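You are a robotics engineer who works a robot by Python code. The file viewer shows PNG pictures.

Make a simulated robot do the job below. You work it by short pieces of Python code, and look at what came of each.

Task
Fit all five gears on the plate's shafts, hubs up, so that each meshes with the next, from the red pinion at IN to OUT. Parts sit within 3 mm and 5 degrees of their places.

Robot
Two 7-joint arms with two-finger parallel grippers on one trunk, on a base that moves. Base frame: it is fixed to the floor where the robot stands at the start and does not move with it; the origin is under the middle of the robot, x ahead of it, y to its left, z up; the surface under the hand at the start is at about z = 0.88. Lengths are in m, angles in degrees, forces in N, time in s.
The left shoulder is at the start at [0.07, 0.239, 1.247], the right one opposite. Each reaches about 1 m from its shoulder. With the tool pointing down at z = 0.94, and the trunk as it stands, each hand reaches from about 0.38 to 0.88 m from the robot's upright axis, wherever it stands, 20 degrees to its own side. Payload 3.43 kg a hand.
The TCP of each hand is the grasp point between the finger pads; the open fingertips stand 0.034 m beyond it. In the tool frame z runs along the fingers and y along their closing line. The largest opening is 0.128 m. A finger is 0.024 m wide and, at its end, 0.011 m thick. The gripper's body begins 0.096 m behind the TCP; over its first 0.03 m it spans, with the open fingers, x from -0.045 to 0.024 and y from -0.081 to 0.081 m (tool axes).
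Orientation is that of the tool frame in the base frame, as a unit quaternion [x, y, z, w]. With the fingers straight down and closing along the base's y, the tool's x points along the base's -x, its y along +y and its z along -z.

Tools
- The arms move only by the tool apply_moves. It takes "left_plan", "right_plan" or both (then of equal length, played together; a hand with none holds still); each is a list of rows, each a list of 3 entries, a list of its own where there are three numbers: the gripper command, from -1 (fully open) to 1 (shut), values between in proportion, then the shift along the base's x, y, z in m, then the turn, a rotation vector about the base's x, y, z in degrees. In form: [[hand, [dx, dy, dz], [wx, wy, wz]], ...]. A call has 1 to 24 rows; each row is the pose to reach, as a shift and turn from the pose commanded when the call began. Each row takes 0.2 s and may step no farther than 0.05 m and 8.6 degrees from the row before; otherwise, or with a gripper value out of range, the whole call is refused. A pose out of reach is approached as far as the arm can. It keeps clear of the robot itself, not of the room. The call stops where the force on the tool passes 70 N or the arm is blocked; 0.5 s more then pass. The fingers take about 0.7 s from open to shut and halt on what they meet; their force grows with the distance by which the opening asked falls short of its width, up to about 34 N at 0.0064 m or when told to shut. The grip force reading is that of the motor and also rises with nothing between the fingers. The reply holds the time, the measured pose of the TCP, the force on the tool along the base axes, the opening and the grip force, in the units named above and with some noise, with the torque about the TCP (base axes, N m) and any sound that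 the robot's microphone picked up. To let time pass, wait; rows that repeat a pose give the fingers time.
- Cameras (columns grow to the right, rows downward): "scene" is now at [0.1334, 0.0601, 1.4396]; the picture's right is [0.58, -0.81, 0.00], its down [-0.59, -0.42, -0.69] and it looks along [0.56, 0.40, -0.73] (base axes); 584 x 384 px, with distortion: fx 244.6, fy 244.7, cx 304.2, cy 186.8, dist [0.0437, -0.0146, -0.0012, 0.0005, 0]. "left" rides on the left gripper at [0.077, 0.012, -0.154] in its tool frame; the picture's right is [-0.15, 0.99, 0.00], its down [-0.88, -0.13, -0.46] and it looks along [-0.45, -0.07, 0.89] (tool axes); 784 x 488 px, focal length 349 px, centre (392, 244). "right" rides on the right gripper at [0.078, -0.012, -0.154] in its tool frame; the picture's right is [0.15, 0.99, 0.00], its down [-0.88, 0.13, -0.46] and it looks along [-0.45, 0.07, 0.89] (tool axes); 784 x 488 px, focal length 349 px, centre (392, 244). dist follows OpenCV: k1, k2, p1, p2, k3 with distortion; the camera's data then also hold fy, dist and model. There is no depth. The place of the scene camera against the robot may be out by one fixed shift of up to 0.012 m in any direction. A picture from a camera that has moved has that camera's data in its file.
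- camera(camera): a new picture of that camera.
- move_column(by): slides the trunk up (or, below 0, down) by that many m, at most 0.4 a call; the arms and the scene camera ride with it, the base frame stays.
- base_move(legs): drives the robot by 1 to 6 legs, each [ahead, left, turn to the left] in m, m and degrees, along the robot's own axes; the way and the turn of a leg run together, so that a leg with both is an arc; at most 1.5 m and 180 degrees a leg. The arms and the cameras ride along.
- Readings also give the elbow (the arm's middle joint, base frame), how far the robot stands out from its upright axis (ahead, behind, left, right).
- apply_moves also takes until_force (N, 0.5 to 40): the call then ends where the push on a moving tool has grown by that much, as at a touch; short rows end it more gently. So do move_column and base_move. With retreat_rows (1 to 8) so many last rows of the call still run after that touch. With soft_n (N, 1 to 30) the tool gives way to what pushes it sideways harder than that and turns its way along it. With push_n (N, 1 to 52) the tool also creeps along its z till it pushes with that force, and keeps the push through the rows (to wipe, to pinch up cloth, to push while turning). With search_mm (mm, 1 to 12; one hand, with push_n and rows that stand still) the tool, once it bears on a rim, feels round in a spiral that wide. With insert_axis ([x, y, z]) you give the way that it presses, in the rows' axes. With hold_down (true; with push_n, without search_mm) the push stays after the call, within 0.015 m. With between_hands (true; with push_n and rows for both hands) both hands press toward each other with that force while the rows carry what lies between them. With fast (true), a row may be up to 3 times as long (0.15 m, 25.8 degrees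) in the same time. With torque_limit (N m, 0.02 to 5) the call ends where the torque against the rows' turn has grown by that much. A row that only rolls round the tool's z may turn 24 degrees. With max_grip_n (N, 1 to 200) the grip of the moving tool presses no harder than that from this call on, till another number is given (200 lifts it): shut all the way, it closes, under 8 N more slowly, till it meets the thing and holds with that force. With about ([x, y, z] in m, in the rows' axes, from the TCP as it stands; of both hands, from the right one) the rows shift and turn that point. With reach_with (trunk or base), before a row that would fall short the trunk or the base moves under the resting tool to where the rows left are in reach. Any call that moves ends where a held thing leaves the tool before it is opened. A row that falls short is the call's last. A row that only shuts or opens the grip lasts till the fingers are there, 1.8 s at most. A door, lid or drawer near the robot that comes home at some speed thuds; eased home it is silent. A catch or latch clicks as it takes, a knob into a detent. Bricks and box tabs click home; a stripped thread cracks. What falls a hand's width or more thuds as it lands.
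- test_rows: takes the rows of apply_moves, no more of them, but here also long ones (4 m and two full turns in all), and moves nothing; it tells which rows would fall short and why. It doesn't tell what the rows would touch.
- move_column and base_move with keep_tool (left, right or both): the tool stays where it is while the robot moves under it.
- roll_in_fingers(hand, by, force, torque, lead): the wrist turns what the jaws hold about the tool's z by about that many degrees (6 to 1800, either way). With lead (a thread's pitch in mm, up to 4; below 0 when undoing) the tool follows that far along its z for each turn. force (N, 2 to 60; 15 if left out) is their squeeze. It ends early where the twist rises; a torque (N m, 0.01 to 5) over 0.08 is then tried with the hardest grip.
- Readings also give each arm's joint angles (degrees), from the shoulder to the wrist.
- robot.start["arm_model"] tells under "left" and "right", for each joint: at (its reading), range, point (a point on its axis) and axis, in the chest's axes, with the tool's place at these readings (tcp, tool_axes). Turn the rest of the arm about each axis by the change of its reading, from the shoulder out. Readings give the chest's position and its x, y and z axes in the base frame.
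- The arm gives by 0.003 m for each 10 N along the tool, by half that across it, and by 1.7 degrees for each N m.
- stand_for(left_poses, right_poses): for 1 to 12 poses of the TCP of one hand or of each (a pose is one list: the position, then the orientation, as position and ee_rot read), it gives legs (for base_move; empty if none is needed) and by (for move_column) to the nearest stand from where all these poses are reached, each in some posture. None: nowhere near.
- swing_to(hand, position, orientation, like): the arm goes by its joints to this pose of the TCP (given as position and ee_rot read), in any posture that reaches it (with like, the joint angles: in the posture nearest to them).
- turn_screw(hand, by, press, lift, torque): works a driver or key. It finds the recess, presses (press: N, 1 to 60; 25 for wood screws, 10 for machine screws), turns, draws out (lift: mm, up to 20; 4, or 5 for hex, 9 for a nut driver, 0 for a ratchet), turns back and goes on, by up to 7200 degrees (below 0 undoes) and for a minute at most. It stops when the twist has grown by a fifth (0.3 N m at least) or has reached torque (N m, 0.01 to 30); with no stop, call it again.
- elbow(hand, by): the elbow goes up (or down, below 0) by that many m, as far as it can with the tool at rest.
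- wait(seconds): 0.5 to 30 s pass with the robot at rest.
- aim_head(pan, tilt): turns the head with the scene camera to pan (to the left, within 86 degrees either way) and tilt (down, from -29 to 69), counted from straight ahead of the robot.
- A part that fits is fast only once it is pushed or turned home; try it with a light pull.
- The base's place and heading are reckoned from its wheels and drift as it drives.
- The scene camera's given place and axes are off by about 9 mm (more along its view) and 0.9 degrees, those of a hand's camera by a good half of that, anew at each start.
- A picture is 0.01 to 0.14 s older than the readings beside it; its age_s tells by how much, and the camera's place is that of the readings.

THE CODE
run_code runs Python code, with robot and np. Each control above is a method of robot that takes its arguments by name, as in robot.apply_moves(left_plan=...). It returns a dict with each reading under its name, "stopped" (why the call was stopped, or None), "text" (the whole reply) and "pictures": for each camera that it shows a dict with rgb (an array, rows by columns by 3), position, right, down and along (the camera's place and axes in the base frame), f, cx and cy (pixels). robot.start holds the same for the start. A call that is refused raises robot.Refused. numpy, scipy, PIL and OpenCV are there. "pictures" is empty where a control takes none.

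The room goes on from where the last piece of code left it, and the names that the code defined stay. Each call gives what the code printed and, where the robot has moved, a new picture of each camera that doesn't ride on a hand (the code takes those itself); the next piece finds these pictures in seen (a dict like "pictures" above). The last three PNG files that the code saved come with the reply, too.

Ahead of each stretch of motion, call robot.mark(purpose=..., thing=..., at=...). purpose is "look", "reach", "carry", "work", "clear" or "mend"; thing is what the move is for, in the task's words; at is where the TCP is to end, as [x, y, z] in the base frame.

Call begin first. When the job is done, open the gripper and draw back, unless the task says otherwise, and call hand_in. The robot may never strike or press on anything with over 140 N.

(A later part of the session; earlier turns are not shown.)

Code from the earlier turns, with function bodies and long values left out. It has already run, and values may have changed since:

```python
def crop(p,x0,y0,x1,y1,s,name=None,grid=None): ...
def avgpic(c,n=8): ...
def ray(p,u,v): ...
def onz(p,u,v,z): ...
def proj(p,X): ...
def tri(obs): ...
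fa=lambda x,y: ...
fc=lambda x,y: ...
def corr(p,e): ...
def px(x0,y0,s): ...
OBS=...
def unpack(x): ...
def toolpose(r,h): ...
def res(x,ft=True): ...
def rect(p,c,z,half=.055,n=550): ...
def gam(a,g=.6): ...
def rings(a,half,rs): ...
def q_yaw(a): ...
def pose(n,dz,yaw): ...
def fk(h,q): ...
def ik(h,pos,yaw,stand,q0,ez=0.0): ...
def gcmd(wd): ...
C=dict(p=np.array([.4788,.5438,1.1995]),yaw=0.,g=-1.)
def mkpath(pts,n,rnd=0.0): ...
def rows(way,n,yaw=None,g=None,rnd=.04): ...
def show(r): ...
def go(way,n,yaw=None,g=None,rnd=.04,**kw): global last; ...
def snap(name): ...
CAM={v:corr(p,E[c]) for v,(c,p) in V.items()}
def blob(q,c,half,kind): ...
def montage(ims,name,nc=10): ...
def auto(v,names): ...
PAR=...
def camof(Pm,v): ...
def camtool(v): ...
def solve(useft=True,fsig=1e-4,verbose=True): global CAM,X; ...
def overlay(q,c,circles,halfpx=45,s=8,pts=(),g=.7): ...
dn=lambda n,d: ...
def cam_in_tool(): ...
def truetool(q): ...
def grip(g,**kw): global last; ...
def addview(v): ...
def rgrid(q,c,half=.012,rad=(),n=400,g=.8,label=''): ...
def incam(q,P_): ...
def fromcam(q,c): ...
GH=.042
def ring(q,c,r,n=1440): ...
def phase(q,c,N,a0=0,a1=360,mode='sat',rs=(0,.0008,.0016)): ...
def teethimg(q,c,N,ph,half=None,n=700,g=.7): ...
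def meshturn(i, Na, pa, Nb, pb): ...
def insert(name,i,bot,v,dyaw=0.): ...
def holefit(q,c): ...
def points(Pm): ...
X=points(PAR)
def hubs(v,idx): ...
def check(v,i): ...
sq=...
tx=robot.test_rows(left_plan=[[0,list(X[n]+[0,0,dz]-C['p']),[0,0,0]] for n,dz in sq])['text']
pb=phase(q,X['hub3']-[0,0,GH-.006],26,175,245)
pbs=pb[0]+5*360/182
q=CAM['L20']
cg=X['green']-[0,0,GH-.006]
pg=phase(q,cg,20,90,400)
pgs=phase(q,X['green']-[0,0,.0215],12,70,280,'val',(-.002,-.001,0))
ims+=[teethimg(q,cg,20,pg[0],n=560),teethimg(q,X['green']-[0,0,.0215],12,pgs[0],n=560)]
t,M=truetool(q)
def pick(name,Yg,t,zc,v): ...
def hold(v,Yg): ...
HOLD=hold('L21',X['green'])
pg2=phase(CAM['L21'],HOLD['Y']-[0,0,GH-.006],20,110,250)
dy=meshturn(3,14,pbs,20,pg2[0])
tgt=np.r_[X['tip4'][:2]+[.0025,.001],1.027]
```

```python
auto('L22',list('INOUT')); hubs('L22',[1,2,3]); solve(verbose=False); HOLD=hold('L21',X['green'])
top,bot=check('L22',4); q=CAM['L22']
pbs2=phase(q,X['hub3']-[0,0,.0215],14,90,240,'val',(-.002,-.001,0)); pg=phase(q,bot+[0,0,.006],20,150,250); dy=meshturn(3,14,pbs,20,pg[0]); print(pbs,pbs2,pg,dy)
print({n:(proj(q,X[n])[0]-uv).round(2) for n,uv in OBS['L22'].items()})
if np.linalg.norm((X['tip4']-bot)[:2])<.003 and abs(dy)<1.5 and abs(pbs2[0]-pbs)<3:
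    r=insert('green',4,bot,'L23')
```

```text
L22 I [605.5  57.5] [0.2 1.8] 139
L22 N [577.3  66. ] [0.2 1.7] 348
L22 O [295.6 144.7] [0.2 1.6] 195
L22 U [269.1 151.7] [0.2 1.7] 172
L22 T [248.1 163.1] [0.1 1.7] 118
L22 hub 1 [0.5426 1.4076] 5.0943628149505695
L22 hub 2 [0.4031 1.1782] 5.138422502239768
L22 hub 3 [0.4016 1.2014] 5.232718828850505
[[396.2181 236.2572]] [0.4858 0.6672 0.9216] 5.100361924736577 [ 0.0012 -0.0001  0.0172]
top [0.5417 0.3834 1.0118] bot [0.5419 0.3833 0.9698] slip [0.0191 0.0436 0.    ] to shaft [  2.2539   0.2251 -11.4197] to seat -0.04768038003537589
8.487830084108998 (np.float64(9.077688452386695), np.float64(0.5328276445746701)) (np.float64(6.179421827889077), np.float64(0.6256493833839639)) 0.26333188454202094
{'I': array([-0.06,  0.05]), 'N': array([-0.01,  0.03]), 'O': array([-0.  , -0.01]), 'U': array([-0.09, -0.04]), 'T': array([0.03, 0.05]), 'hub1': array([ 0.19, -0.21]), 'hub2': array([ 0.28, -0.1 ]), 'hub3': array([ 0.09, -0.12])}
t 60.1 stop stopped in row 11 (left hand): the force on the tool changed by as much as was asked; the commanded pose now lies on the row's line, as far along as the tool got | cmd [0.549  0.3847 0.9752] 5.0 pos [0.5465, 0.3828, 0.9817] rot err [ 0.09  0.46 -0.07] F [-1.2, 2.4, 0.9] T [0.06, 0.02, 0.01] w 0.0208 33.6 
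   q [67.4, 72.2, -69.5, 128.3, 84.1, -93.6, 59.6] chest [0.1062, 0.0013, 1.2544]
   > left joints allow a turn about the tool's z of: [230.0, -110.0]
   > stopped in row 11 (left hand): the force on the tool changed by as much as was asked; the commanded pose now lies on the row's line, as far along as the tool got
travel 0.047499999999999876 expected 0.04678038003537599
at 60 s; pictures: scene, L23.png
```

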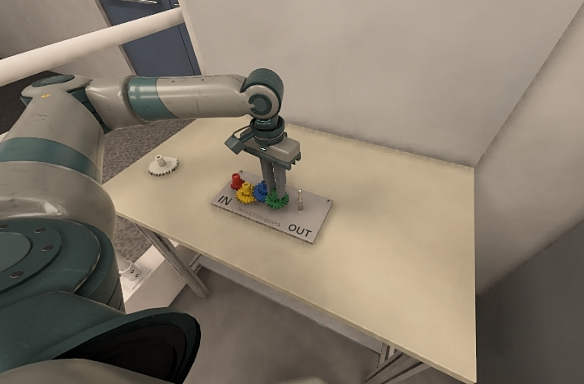

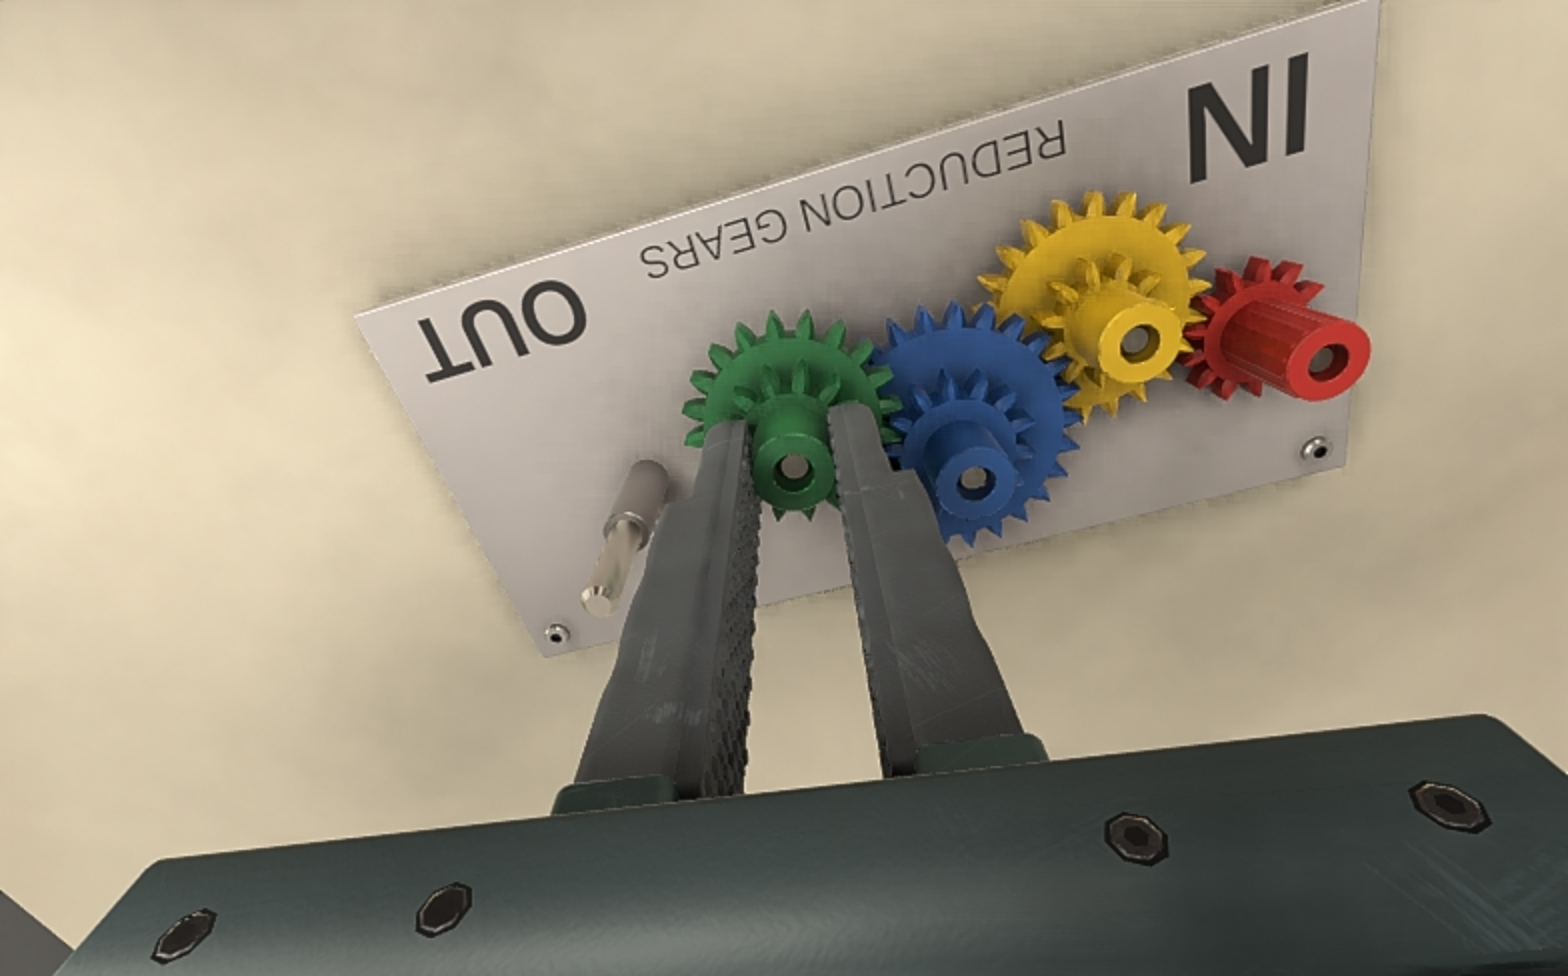

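```python
robot.mark(purpose='clear',thing='green gear',at=[float(v) for v in C['p']])
grip(gcmd(.042)); p=snap('L24'); addview('L24')
q=CAM['S0']
print('kerb foot',onz(q,515/3,915/3,0),onz(q,612/3,805/3,0))
for z in [.1,.15,.2,.3]: print('post foot',onz(q,465/3,790/3,z))
for z in [1.0,1.1,1.2,1.25]: print('top rail',onz(q,100/3,175/3,z),onz(q,590/3,25/3,z))
for z in [.5,.6,.7]: print('mid rail',onz(q,300/3,615/3,z),onz(CAM['L0'],712,20,z),onz(CAM['L0'],706,280,z))
```

```text
t 60.9 stop None | cmd [0.549  0.3847 0.9791] 5.0 pos [0.5479, 0.382, 0.9824] rot err [-0.36  0.33 -0.07] F [0.2, 0.5, 0.5] T [0.0, -0.01, -0.02] w 0.0419 0.2 
   q [67.3, 72.3, -69.4, 128.3, 84.2, -93.1, 59.5] chest [0.1065, 0.001, 1.2545]
   > left_mean force: [-0.68, 0.9, 0.4]
   > right_mean force: [-0.22, -0.08, 0.15]
   > left joints allow a turn about the tool's z of: [230.0, -110.0]
kerb foot [0.0681 0.9313 0.    ] [0.3021 0.9615 0.    ]
post foot [0.1467 1.1483 0.1   ]
post foot [0.1468 1.1073 0.15  ]
post foot [0.1468 1.0663 0.2   ]
post foot [0.1469 0.9843 0.3   ]
top rail [0.3727 1.7665 1.    ] [1.3892 1.9471 1.    ]
top rail [0.3194 1.3625 1.1   ] [1.0946 1.5003 1.1   ]
top rail [0.2661 0.9586 1.2   ] [0.8001 1.0535 1.2   ]
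top rail [0.2394 0.7567 1.25  ] [0.6528 0.8301 1.25  ]
mid rail [0.1576 1.3091 0.5   ] [0.3134 1.2157 0.5   ] [0.9734 1.3613 0.5   ]
mid rail [0.1566 1.174  0.6   ] [0.3114 1.137  0.6   ] [0.8931 1.2653 0.6   ]
mid rail [0.1555 1.0389 0.7   ] [0.3095 1.0583 0.7   ] [0.8128 1.1693 0.7   ]
at 61 s; pictures: scene, L24.png
```

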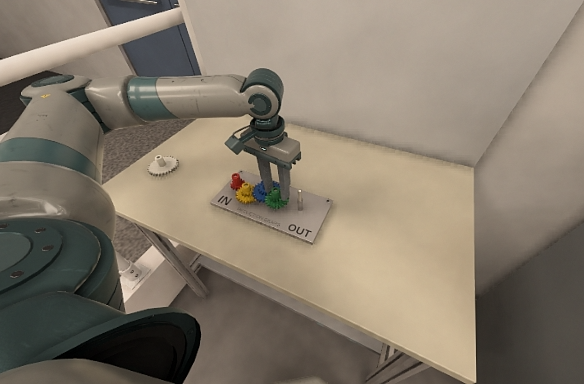

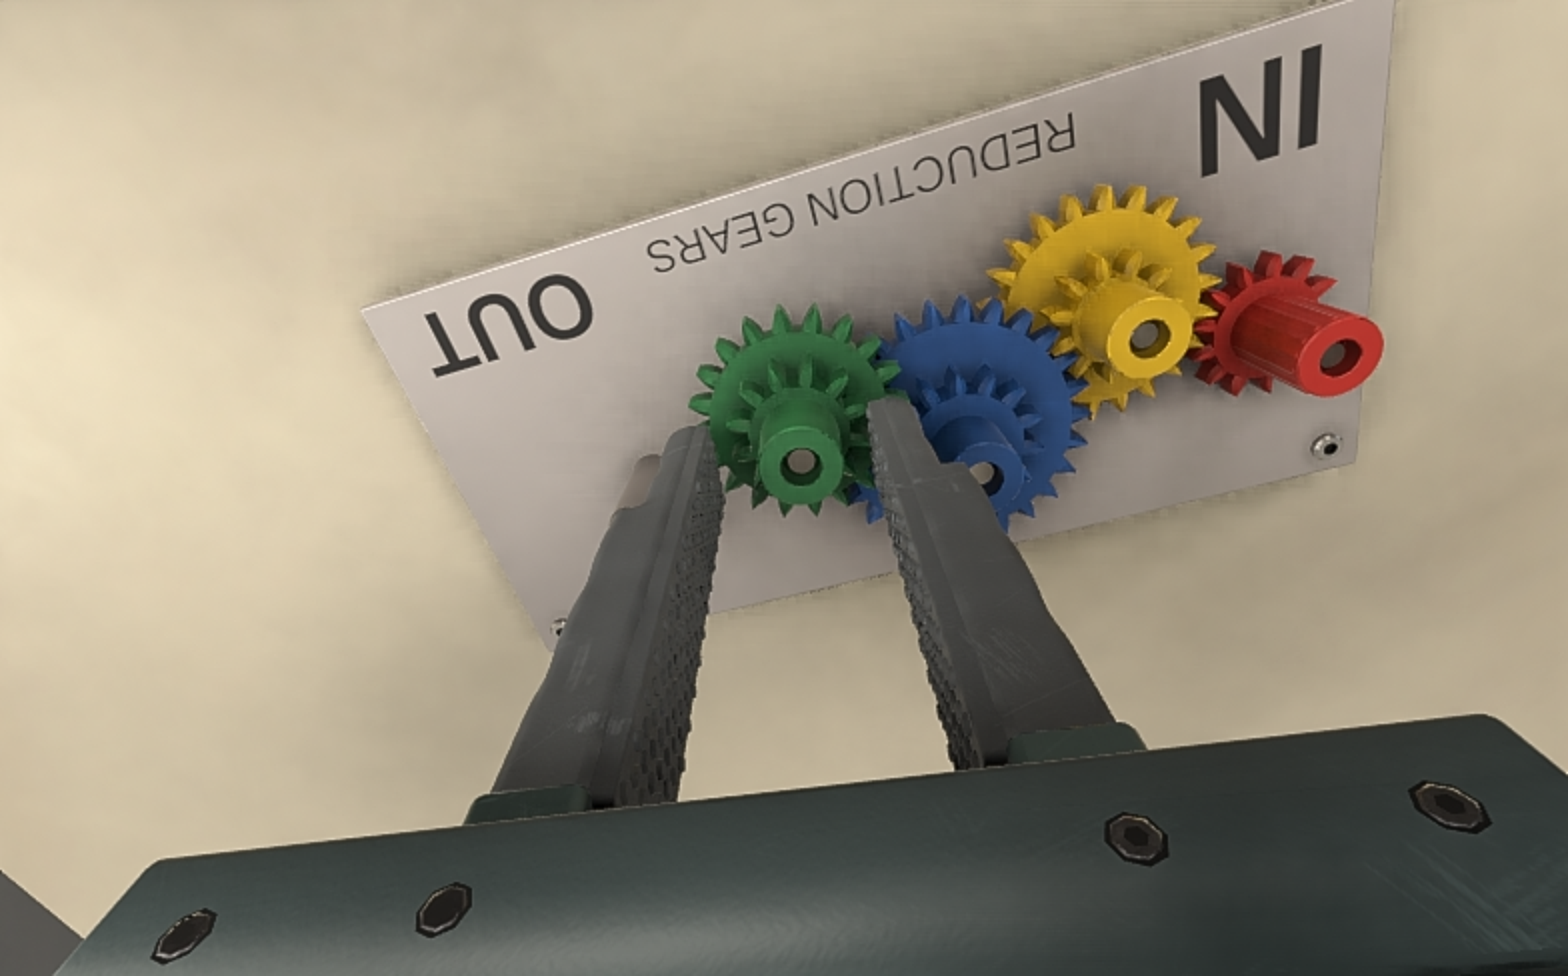

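```python
tgt=np.r_[X['white'][:2]+[.002,.001],.974]
robot.mark(purpose='reach',thing='white gear',at=[float(tgt[0]),float(tgt[1]),.938])
r=go([np.r_[C['p'][:2],1.034],np.r_[tgt[:2],1.012],tgt],16,g=gcmd(.05),rnd=.035)
p=snap('L25'); addview('L25')
q=CAM['L25']; Y2,rr=holefit(q,X['white']); t,M=truetool(q); print(Y2,rr,t,M.T@(Y2-t))
```

```text
t 64.6 stop None | cmd [0.4588 0.8132 0.974 ] 5.0 pos [0.4577, 0.8117, 0.977] rot err [-0.1  -0.23 -0.19] F [0.3, -0.2, 0.4] T [-0.02, -0.01, -0.01] w 0.0509 0.0 
   q [62.6, 97.6, -74.4, 77.5, 96.1, -79.3, -15.4] chest [0.1056, 0.0014, 1.2552]
   > left joints allow a turn about the tool's z of: [150.0, -180.0]
[0.456  0.8127 0.9216] 5.120443833978807 [0.4557 0.8136 0.9778] [-0.0002 -0.0009  0.0562]
at 65 s; pictures: scene, L25.png
```

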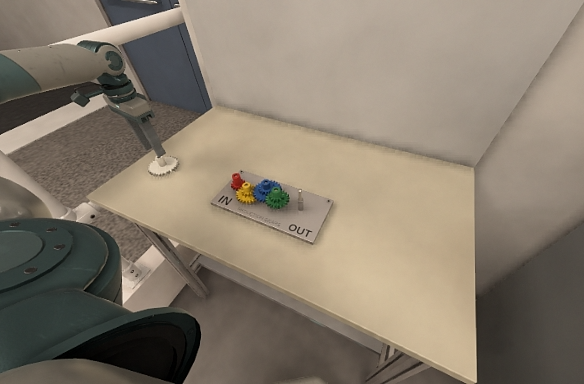

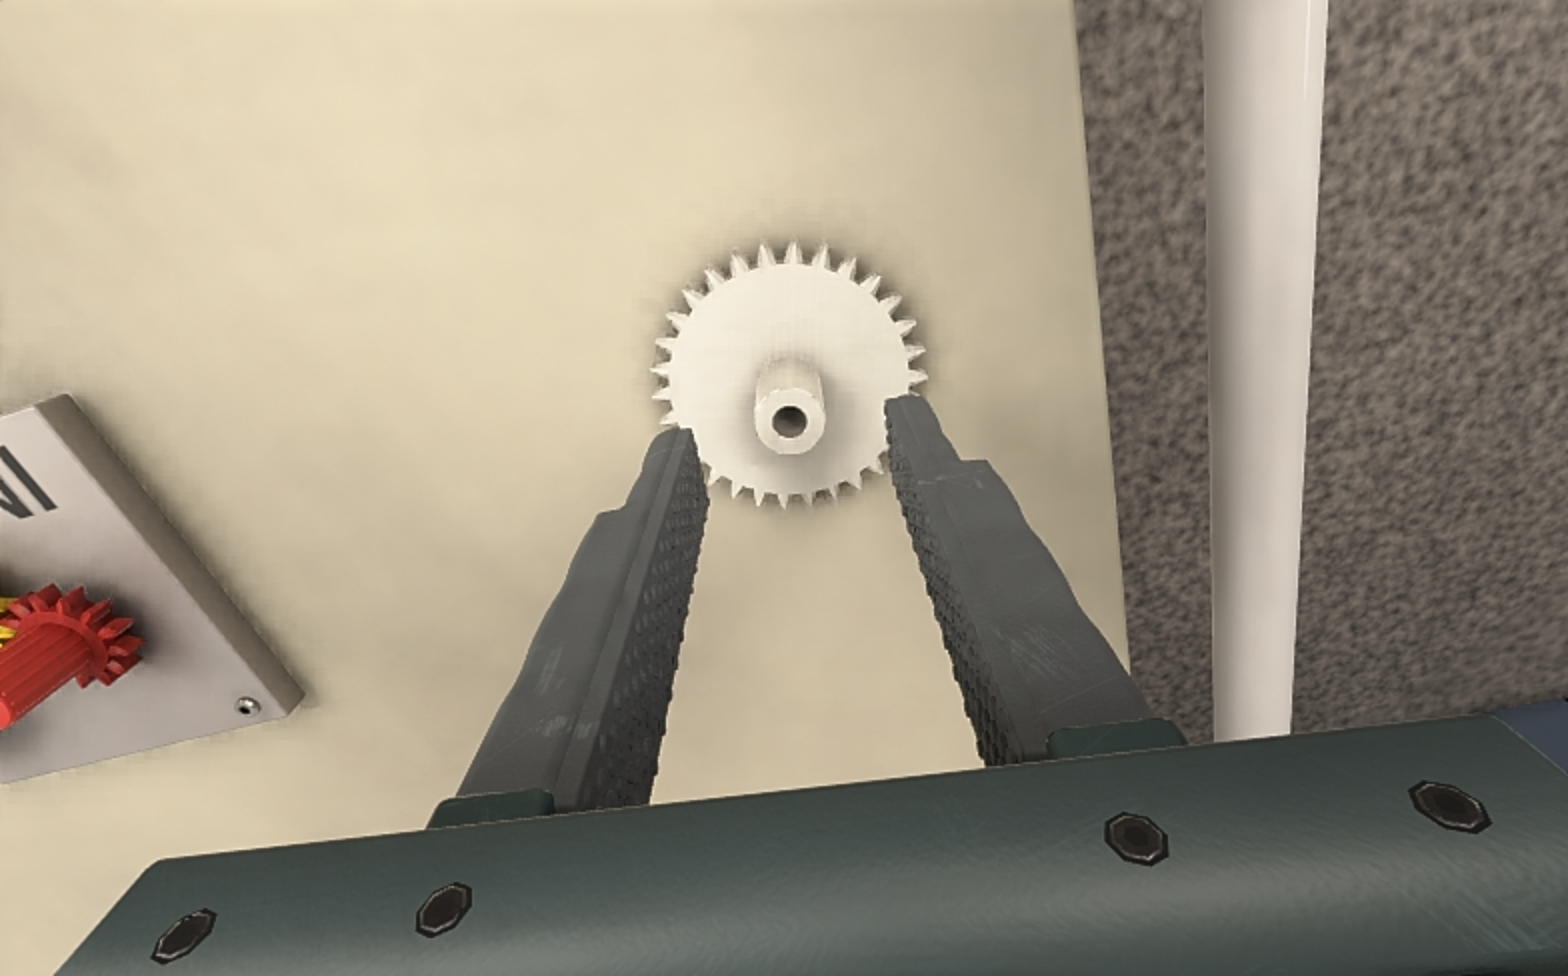

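```python
auto('L24',list('INOUT')); hubs('L24',[1,2,4]); auto('L25',['white']); solve(verbose=False)
q=CAM['L24']; pg=phase(q,X['hub4']-[0,0,GH-.006],20,150,250); pgs=pg[0]+12; print(pg,pgs,phase(q,X['hub4']-[0,0,.0215],12,90,260,'val',(-.002,-.001,0)))
ims=[teethimg(q,X['hub4']-[0,0,.0215],12,pgs,n=560)]
q=CAM['L25']; t,M=truetool(q); print(t,X['white'])
HOLD=pick('white',X['white'],t,.935,'L26')
if HOLD:
    c=HOLD['Y']-[0,0,GH-.008]; pw=phase(CAM['L26'],c,30,110,250,'val',(-.0015,-.0007,0)); dy=meshturn(4,12,pgs,30,pw[0]); print(pw,dy)
    ims.append(teethimg(CAM['L26'],c,30,pw[0],n=560,g=2))
montage(ims,'a.png',2)
```

```text
L24 I [654.3  48.7] [ 0.3 -1.2] 137
L24 N [619.4  59.1] [ 0.3 -1.2] 353
L24 O [279.8 153.5] [ 0.  -1.3] 198
L24 U [248.5 161.7] [ 0.1 -1.3] 175
L24 T [224.  174.9] [-0.1 -1.4] 121
L24 hub 1 [ 0.4206 -1.3368] 5.093154005409545
L24 hub 2 [ 0.4072 -1.4992] 5.216782779943393
L24 hub 4 [-0.1811 -1.2382] 5.297633352620872
L25 white [394.4 210.5] [-0.8  0.5] 86
(np.float64(6.184766620366942), np.float64(0.6276404120835096)) 18.184766620366943 (np.float64(-9.660422199426252), np.float64(0.555324288720079))
[0.4562 0.8132 0.978 ] [0.4566 0.8123 0.9215]
t 66.6 stop None | cmd [0.4591 0.8124 0.935 ] 5.0 pos [0.4587, 0.8114, 0.9374] rot err [-0.1  -0.23 -0.07] F [0.1, 0.1, 0.9] T [0.0, 0.0, -0.04] w 0.0509 0.0 
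   q [59.9, 96.4, -78.0, 77.0, 97.6, -73.1, -15.5] chest [0.1057, 0.0015, 1.2552]
   > left joints allow a turn about the tool's z of: [150.0, -180.0]
[398.4559 238.302 ] [0.4559 0.8131 0.9215] 88.8 [0.0002 0.0009 0.0167]
t 68.3 stop None | cmd [0.4591 0.8124 0.935 ] 5.0 pos [0.4592, 0.811, 0.9373] rot err [-0.12  0.11 -0.07] F [0.2, -0.5, -0.3] T [-0.01, 0.0, 0.03] w 0.0209 34.1 
   q [59.9, 96.3, -77.9, 76.9, 97.6, -73.2, -15.3] chest [0.1057, 0.0016, 1.2552]
   > left_mean force: [-0.05, -0.03, 0.23]
   > right_mean force: [0.09, 0.04, -0.04]
   > left joints allow a turn about the tool's z of: [150.0, -180.0]
[[396.5403 238.9529]] [0.457  0.8105 0.9215] 5.117140401242204 [ 0.0006 -0.0001  0.0153]
(np.float64(5.982588063905029), np.float64(0.6590837285008538)) 4.751628988396683
at 68 s; pictures: scene, L26a.png, L26.png, a.png
```

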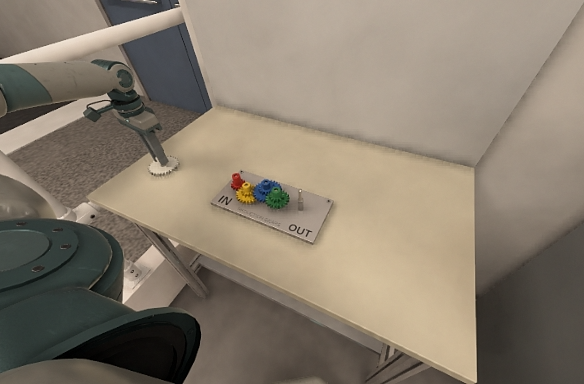

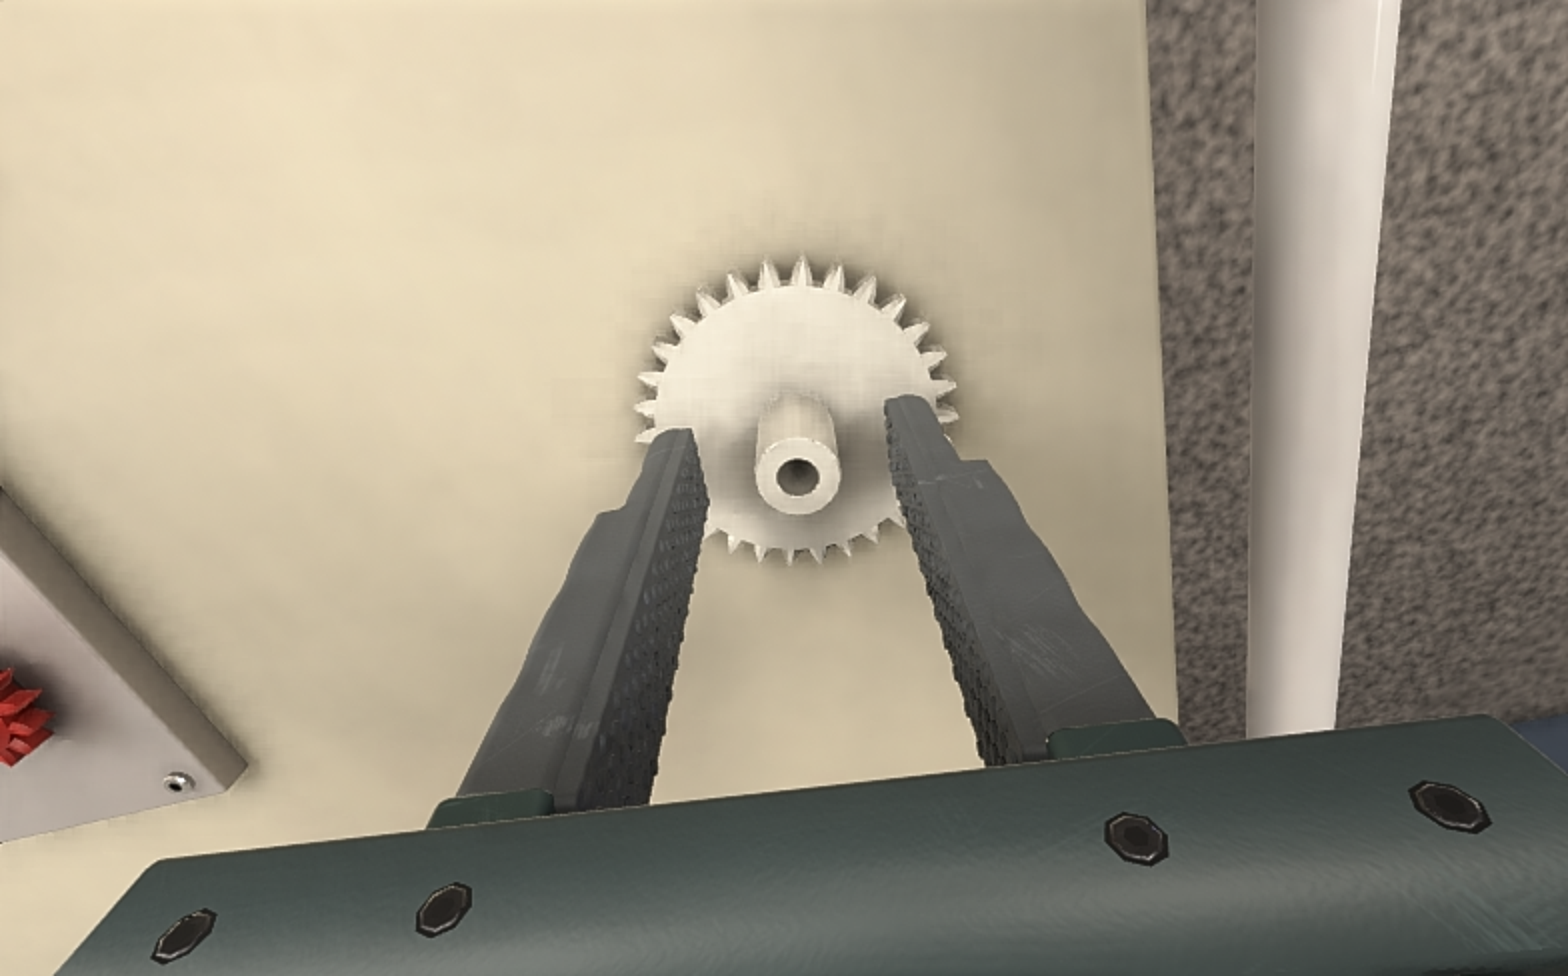

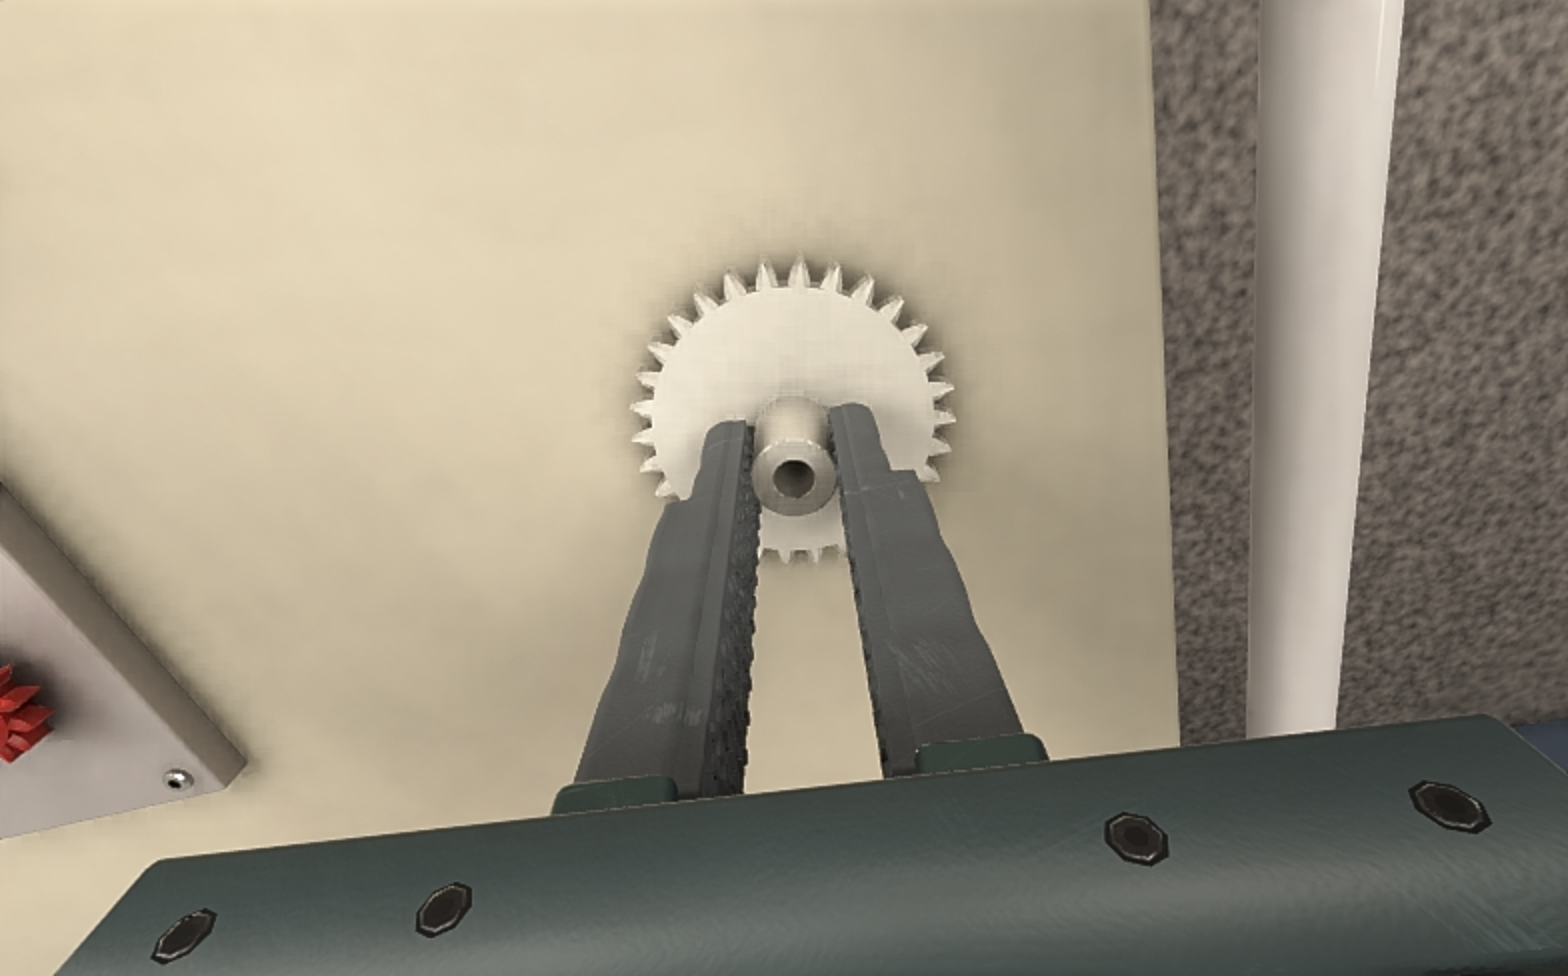

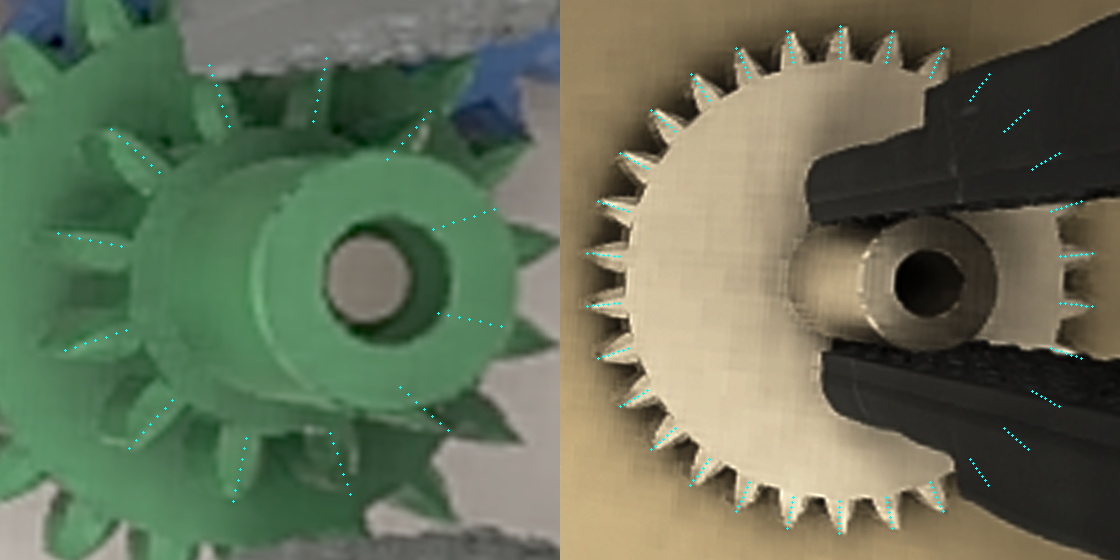

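```python
HOLD=hold('L26',HOLD['Y']-[0,0,.0006])
tgt=np.r_[X['tip5'][:2]+[.004,.001],1.038]
robot.mark(purpose='carry',thing='white gear',at=[float(tgt[0]),float(tgt[1]),.99])
go([np.r_[C['p'][:2],1.045],np.r_[tgt[:2],1.062],tgt],18,yaw=round(C['yaw']+dy,1),rnd=.06)
p=snap('L27'); addview('L27')
```

```text
[[396.5416 238.9494]] [0.4572 0.8105 0.9209] 5.136369329976775 [ 0.0003 -0.0001  0.0159]
t 73.1 stop None | cmd [0.5795 0.33   1.038 ] 9.8 pos [0.5803, 0.3281, 1.0396] rot err [-0.47  0.08 -0.16] F [0.6, 0.0, -1.0] T [0.02, -0.03, -0.01] w 0.0209 33.7 
   q [73.0, 62.1, -64.2, 125.8, 89.9, -102.9, 71.6] chest [0.1069, 0.0003, 1.254]
   > left joints allow a turn about the tool's z of: [240.0, -100.0]
at 73 s; pictures: scene, L27.png
```

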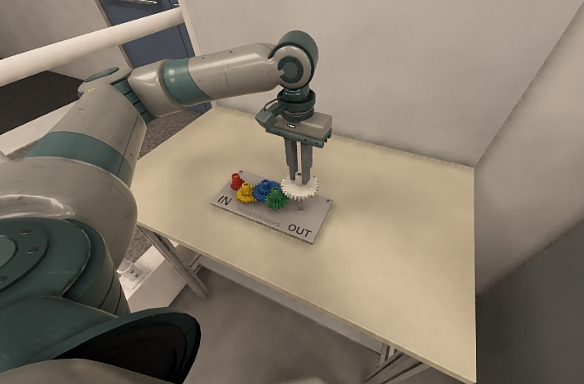

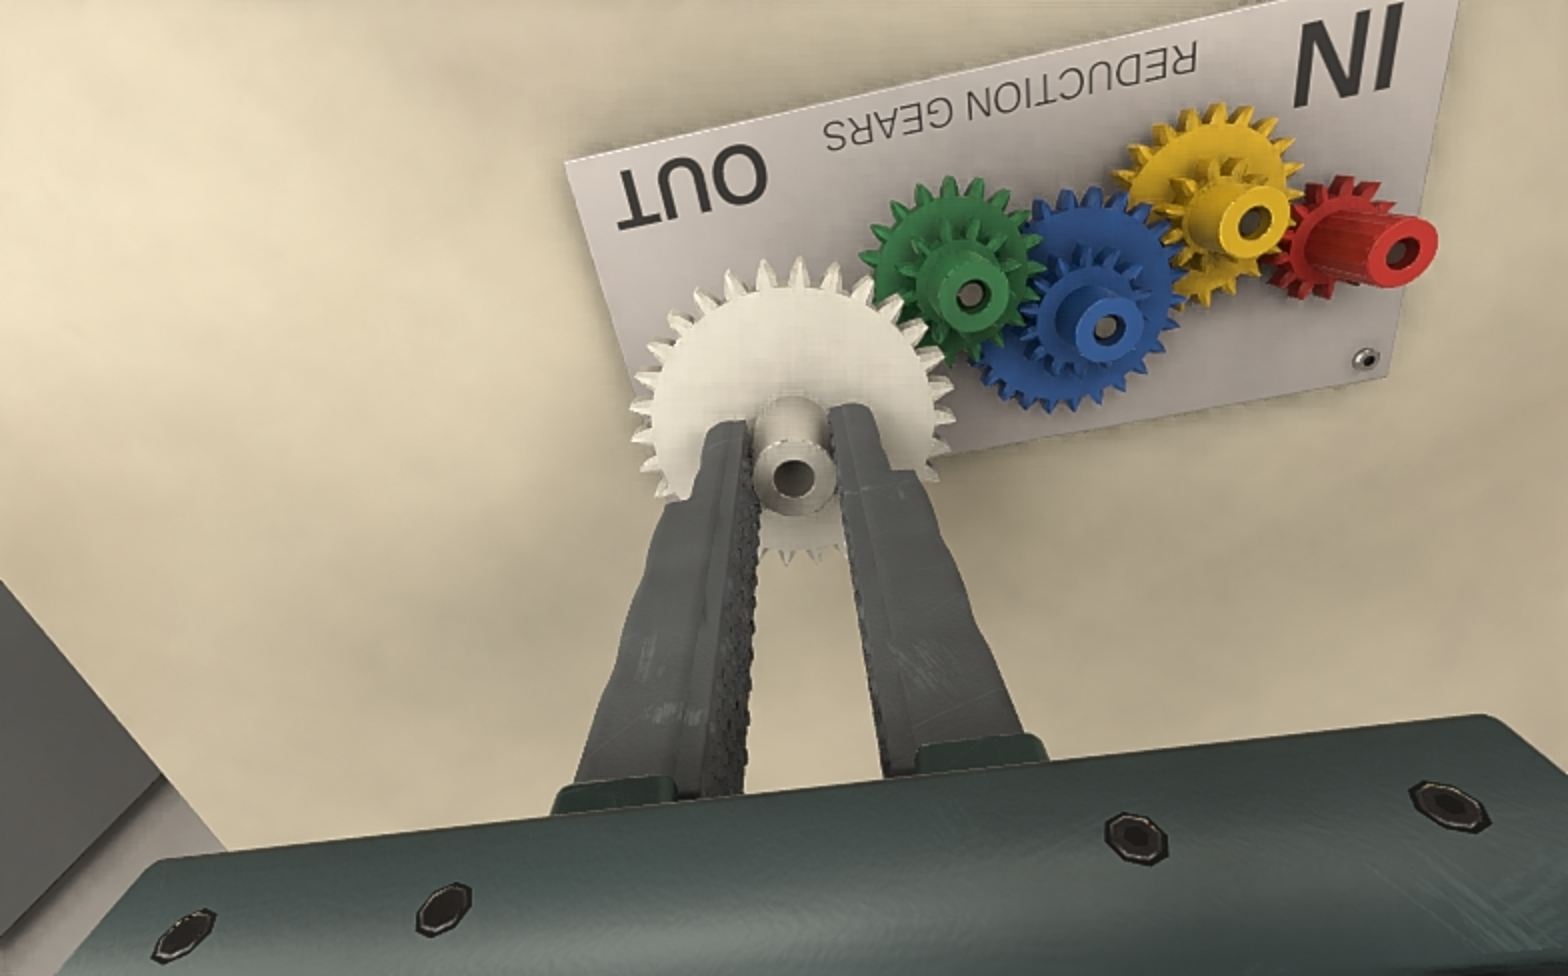

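```python
auto('L27',list('INOUT')); hubs('L27',[1,2,3,4]); solve(verbose=False)
top,bot=check('L27',5); q=CAM['L27']
pg=phase(q,X['hub4']-[0,0,GH-.006],20,160,270); pgs=pg[0]+12
yw=lambda q:np.degrees(np.arctan2(*truetool(q)[1][[1,0],1]))
pw2=pw[0]+yw(q)-yw(CAM['L26']); dy=meshturn(4,12,pgs,30,pw2); print(pg,pw2,phase(q,bot+[0,0,.008],30,170,250,'val',(-.0015,-.0007,0)),dy)
print({n:(proj(q,X[n])[0]-uv).round(2) for n,uv in OBS['L27'].items()})
if np.linalg.norm((X['tip5']-bot)[:2])<.004 and abs(dy)<1.:
    r=insert('white',5,bot,'L28')
```

```text
L27 I [693.8  23.4] [ 0.4 -0.2] 134
L27 N [665.   29.6] [ 0.4 -0.4] 347
L27 O [369.5  87.2] [ 0.3 -0.4] 197
L27 U [340.9  92.5] [ 0.4 -0.3] 176
L27 T [317.1 102.8] [ 0.2 -0.3] 120
L27 hub 1 [ 0.5757 -0.4752] 5.104693430896441
L27 hub 2 [ 0.5883 -0.6412] 5.12629405086073
L27 hub 3 [ 0.5203 -0.706 ] 5.14512349611141
L27 hub 4 [ 0.3283 -0.7737] 5.189845901002197
top [0.578  0.3281 1.0245] bot [0.5778 0.328  0.9825] slip [-0.0209  0.0246  0.    ] to shaft [ -2.1739   0.91   -12.7003] to seat -0.04899211091568789
(np.float64(6.774785896988921), np.float64(0.6179486927505949)) 10.789221976474678 (np.float64(-0.9425878521065003), np.float64(0.6224899227471944)) -0.26582279890526905
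{'I': array([-0.09,  0.05]), 'N': array([0.03, 0.01]), 'O': array([0.02, 0.02]), 'U': array([-0.08, -0.1 ]), 'T': array([0.  , 0.07]), 'hub1': array([ 0.04, -0.11]), 'hub2': array([ 0.2 , -0.17]), 'hub3': array([ 0.14, -0.11]), 'hub4': array([0.19, 0.11])}
t 76.5 stop stopped in row 11 (left hand): the force on the tool changed by as much as was asked; the commanded pose now lies on the row's line, as far along as the tool got | cmd [0.5775 0.331  0.9849] 9.8 pos [0.5773, 0.3295, 0.9906] rot err [-0.1  -0.12 -0.16] F [1.7, -0.7, 0.0] T [-0.01, -0.07, 0.02] w 0.0209 33.7 
   q [68.7, 63.0, -67.6, 126.6, 83.9, -97.9, 71.0] chest [0.1071, 0.0001, 1.2536]
   > left joints allow a turn about the tool's z of: [240.0, -100.0]
   > stopped in row 11 (left hand): the force on the tool changed by as much as was asked; the commanded pose now lies on the row's line, as far along as the tool got
travel 0.049000000000000044 expected 0.04809211091568799
at 76 s; pictures: scene, L28.png
```

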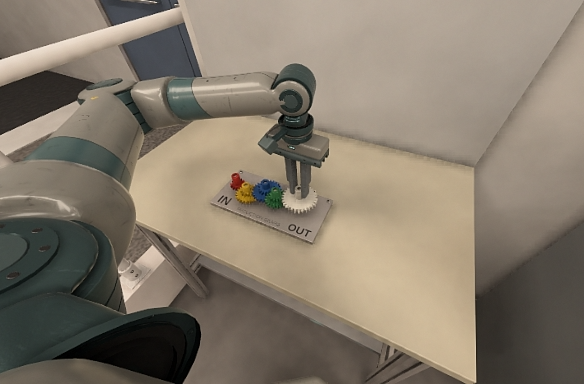

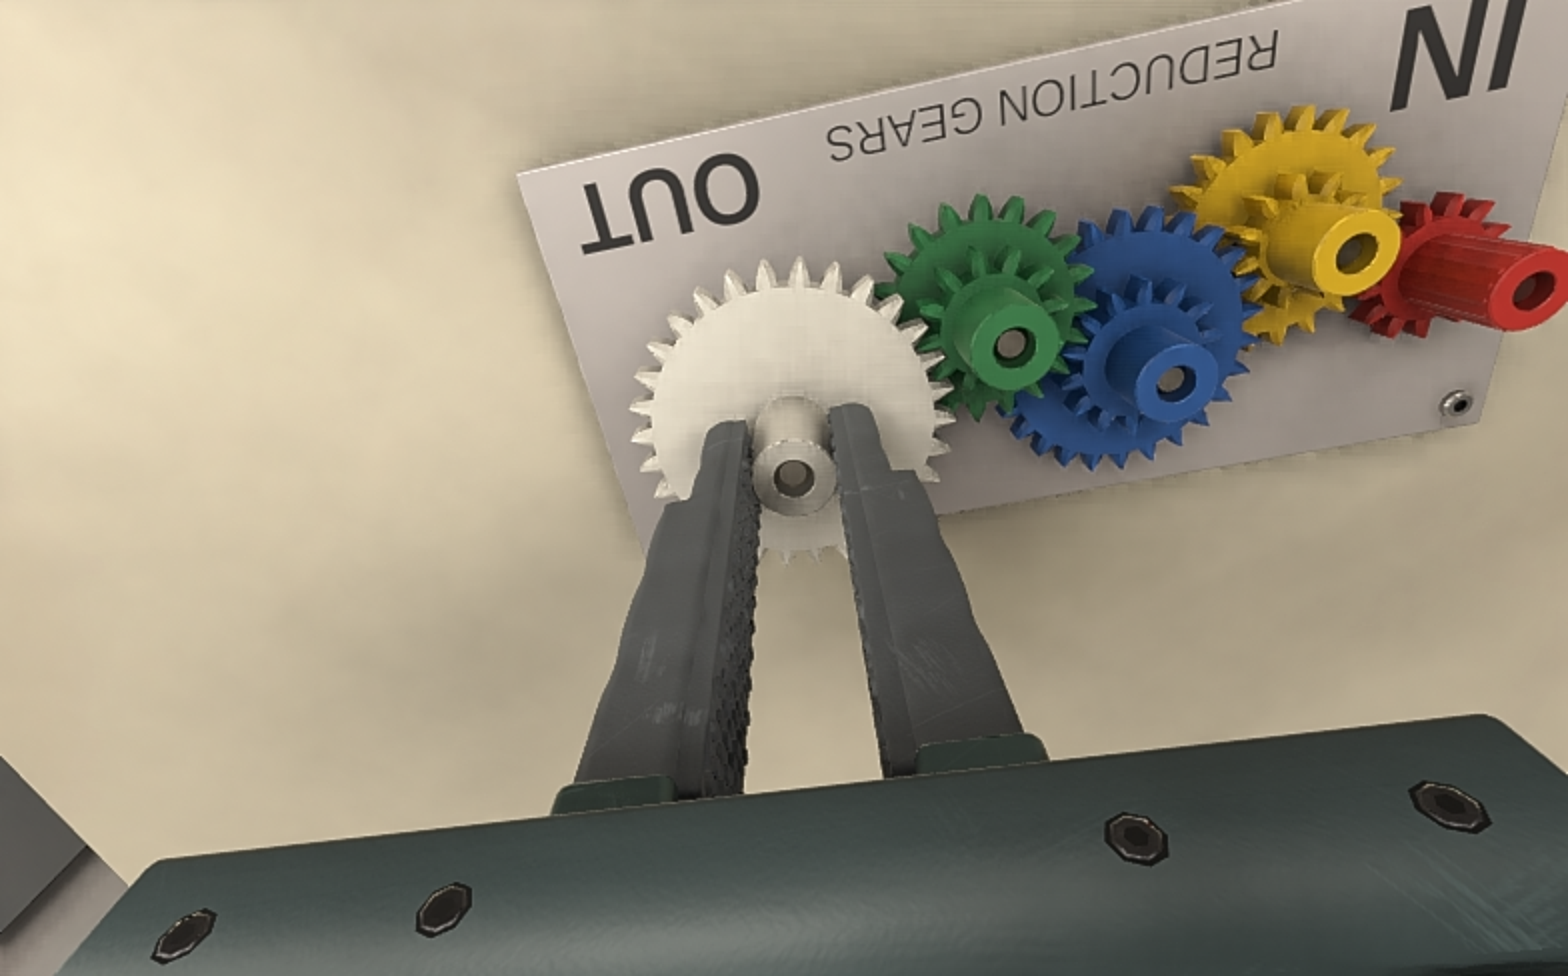

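```python
tgt=np.array([.56,.40,1.12])
robot.mark(purpose='clear',thing='white gear',at=list(tgt))
grip(gcmd(.042))
pl,yaw,g=rows([np.r_[C['p'][:2],1.07],tgt],8,rnd=.04)
for k,row in enumerate(pl): row[0]=float(np.interp(k,[1,7],[C['g'],-1]))
last=robot.apply_moves(left_plan=pl); C.update(p=tgt,g=-1.); show(last)
p=snap('L29'); addview('L29')
for v,idx in [('L29',[1,2,3,4,5]),('L28',[2,3,4,5])]: hubs(v,idx)
auto('L28',list('OUT')); auto('L29',list('INO')); solve(verbose=False)
for i in range(1,6):
    n='hub%d'%i; ob=[(CAM[v],*OBS[v][n]) for v in OBS if n in OBS[v]]; Y,_=tri(ob); print(n,len(ob),'top of hub over collar (mm)',((Y-X['col%d'%i])*1000).round(1))
uv=proj(CAM['L29'],X['col3'])[0].astype(int)
crop(p,uv[0]-190,uv[1]-90,uv[0]+130,uv[1]+120,5,'a.png')
crop(avgpic('scene'),200,160,345,250,10,'b.png')
```

```text
t 77.0 stop None | cmd [0.5775 0.331  0.9886] 9.8 pos [0.5753, 0.3298, 0.991] rot err [-0.1  -0.12 -0.16] F [0.1, 0.2, 0.1] T [0.03, -0.02, -0.02] w 0.0421 0.0 
   q [68.5, 63.0, -67.6, 126.7, 83.9, -97.9, 71.1] chest [0.1067, 0.0003, 1.2537]
   > left_mean force: [0.92, -0.38, -0.37]
   > right_mean force: [-0.02, 0.05, 0.15]
   > left joints allow a turn about the tool's z of: [240.0, -100.0]
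t 79.2 stop None | cmd [0.56 0.4  1.12] 9.8 pos [0.5585, 0.3988, 1.1216] rot err [-0.22 -0.13 -0.16] F [0.2, -0.8, 0.1] T [0.0, 0.05, 0.01] w 0.1276 0.1 
   q [79.8, 70.6, -58.7, 123.6, 99.2, -109.5, 63.3] chest [0.1066, 0.0005, 1.2537]
   > left joints allow a turn about the tool's z of: [230.0, -110.0]
L29 hub 1 [-0.7992  0.4253] 4.981797708814155
L29 hub 2 [-0.7763  0.5997] 4.955481003150177
L29 hub 3 [-1.2462  0.4767] 4.945145666403737
L29 hub 4 [-0.9313  0.7202] 5.101584284300092
L29 hub 5 [-1.081   0.8864] 5.0042617740284
L28 hub 2 [0.2184 0.565 ] 5.172278933797746
L28 hub 3 [0.3308 0.399 ] 5.175134672654055
L28 hub 4 [0.3117 0.1224] 5.224518466237129
L28 hub 5 [0.2597 0.3208] 5.19220145944895
L28 O [362.9  94.6] [ 0.2 -0.1] 201
L28 U [328.9 100.7] [ 0.3 -0.1] 179
L28 T [300.7 112.9] [ 0.3 -0.2] 123
L29 I [541.9  57.1] [-0.9  0.7] 132
L29 N [521.2  61.7] [-0.8  0.7] 345
L29 O [302.5 104. ] [-0.8  0.6] 190
hub1 11 top of hub over collar (mm) [ 0.  -0.  42.5]
hub2 10 top of hub over collar (mm) [ 0.1 -0.  42.4]
hub3 7 top of hub over collar (mm) [-0.  -0.  42.5]
hub4 4 top of hub over collar (mm) [ 0.1  0.1 41.9]
hub5 2 top of hub over collar (mm) [-0.1  0.1 42.6]
at 79 s; pictures: scene, L29.png, a.png, b.png
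```

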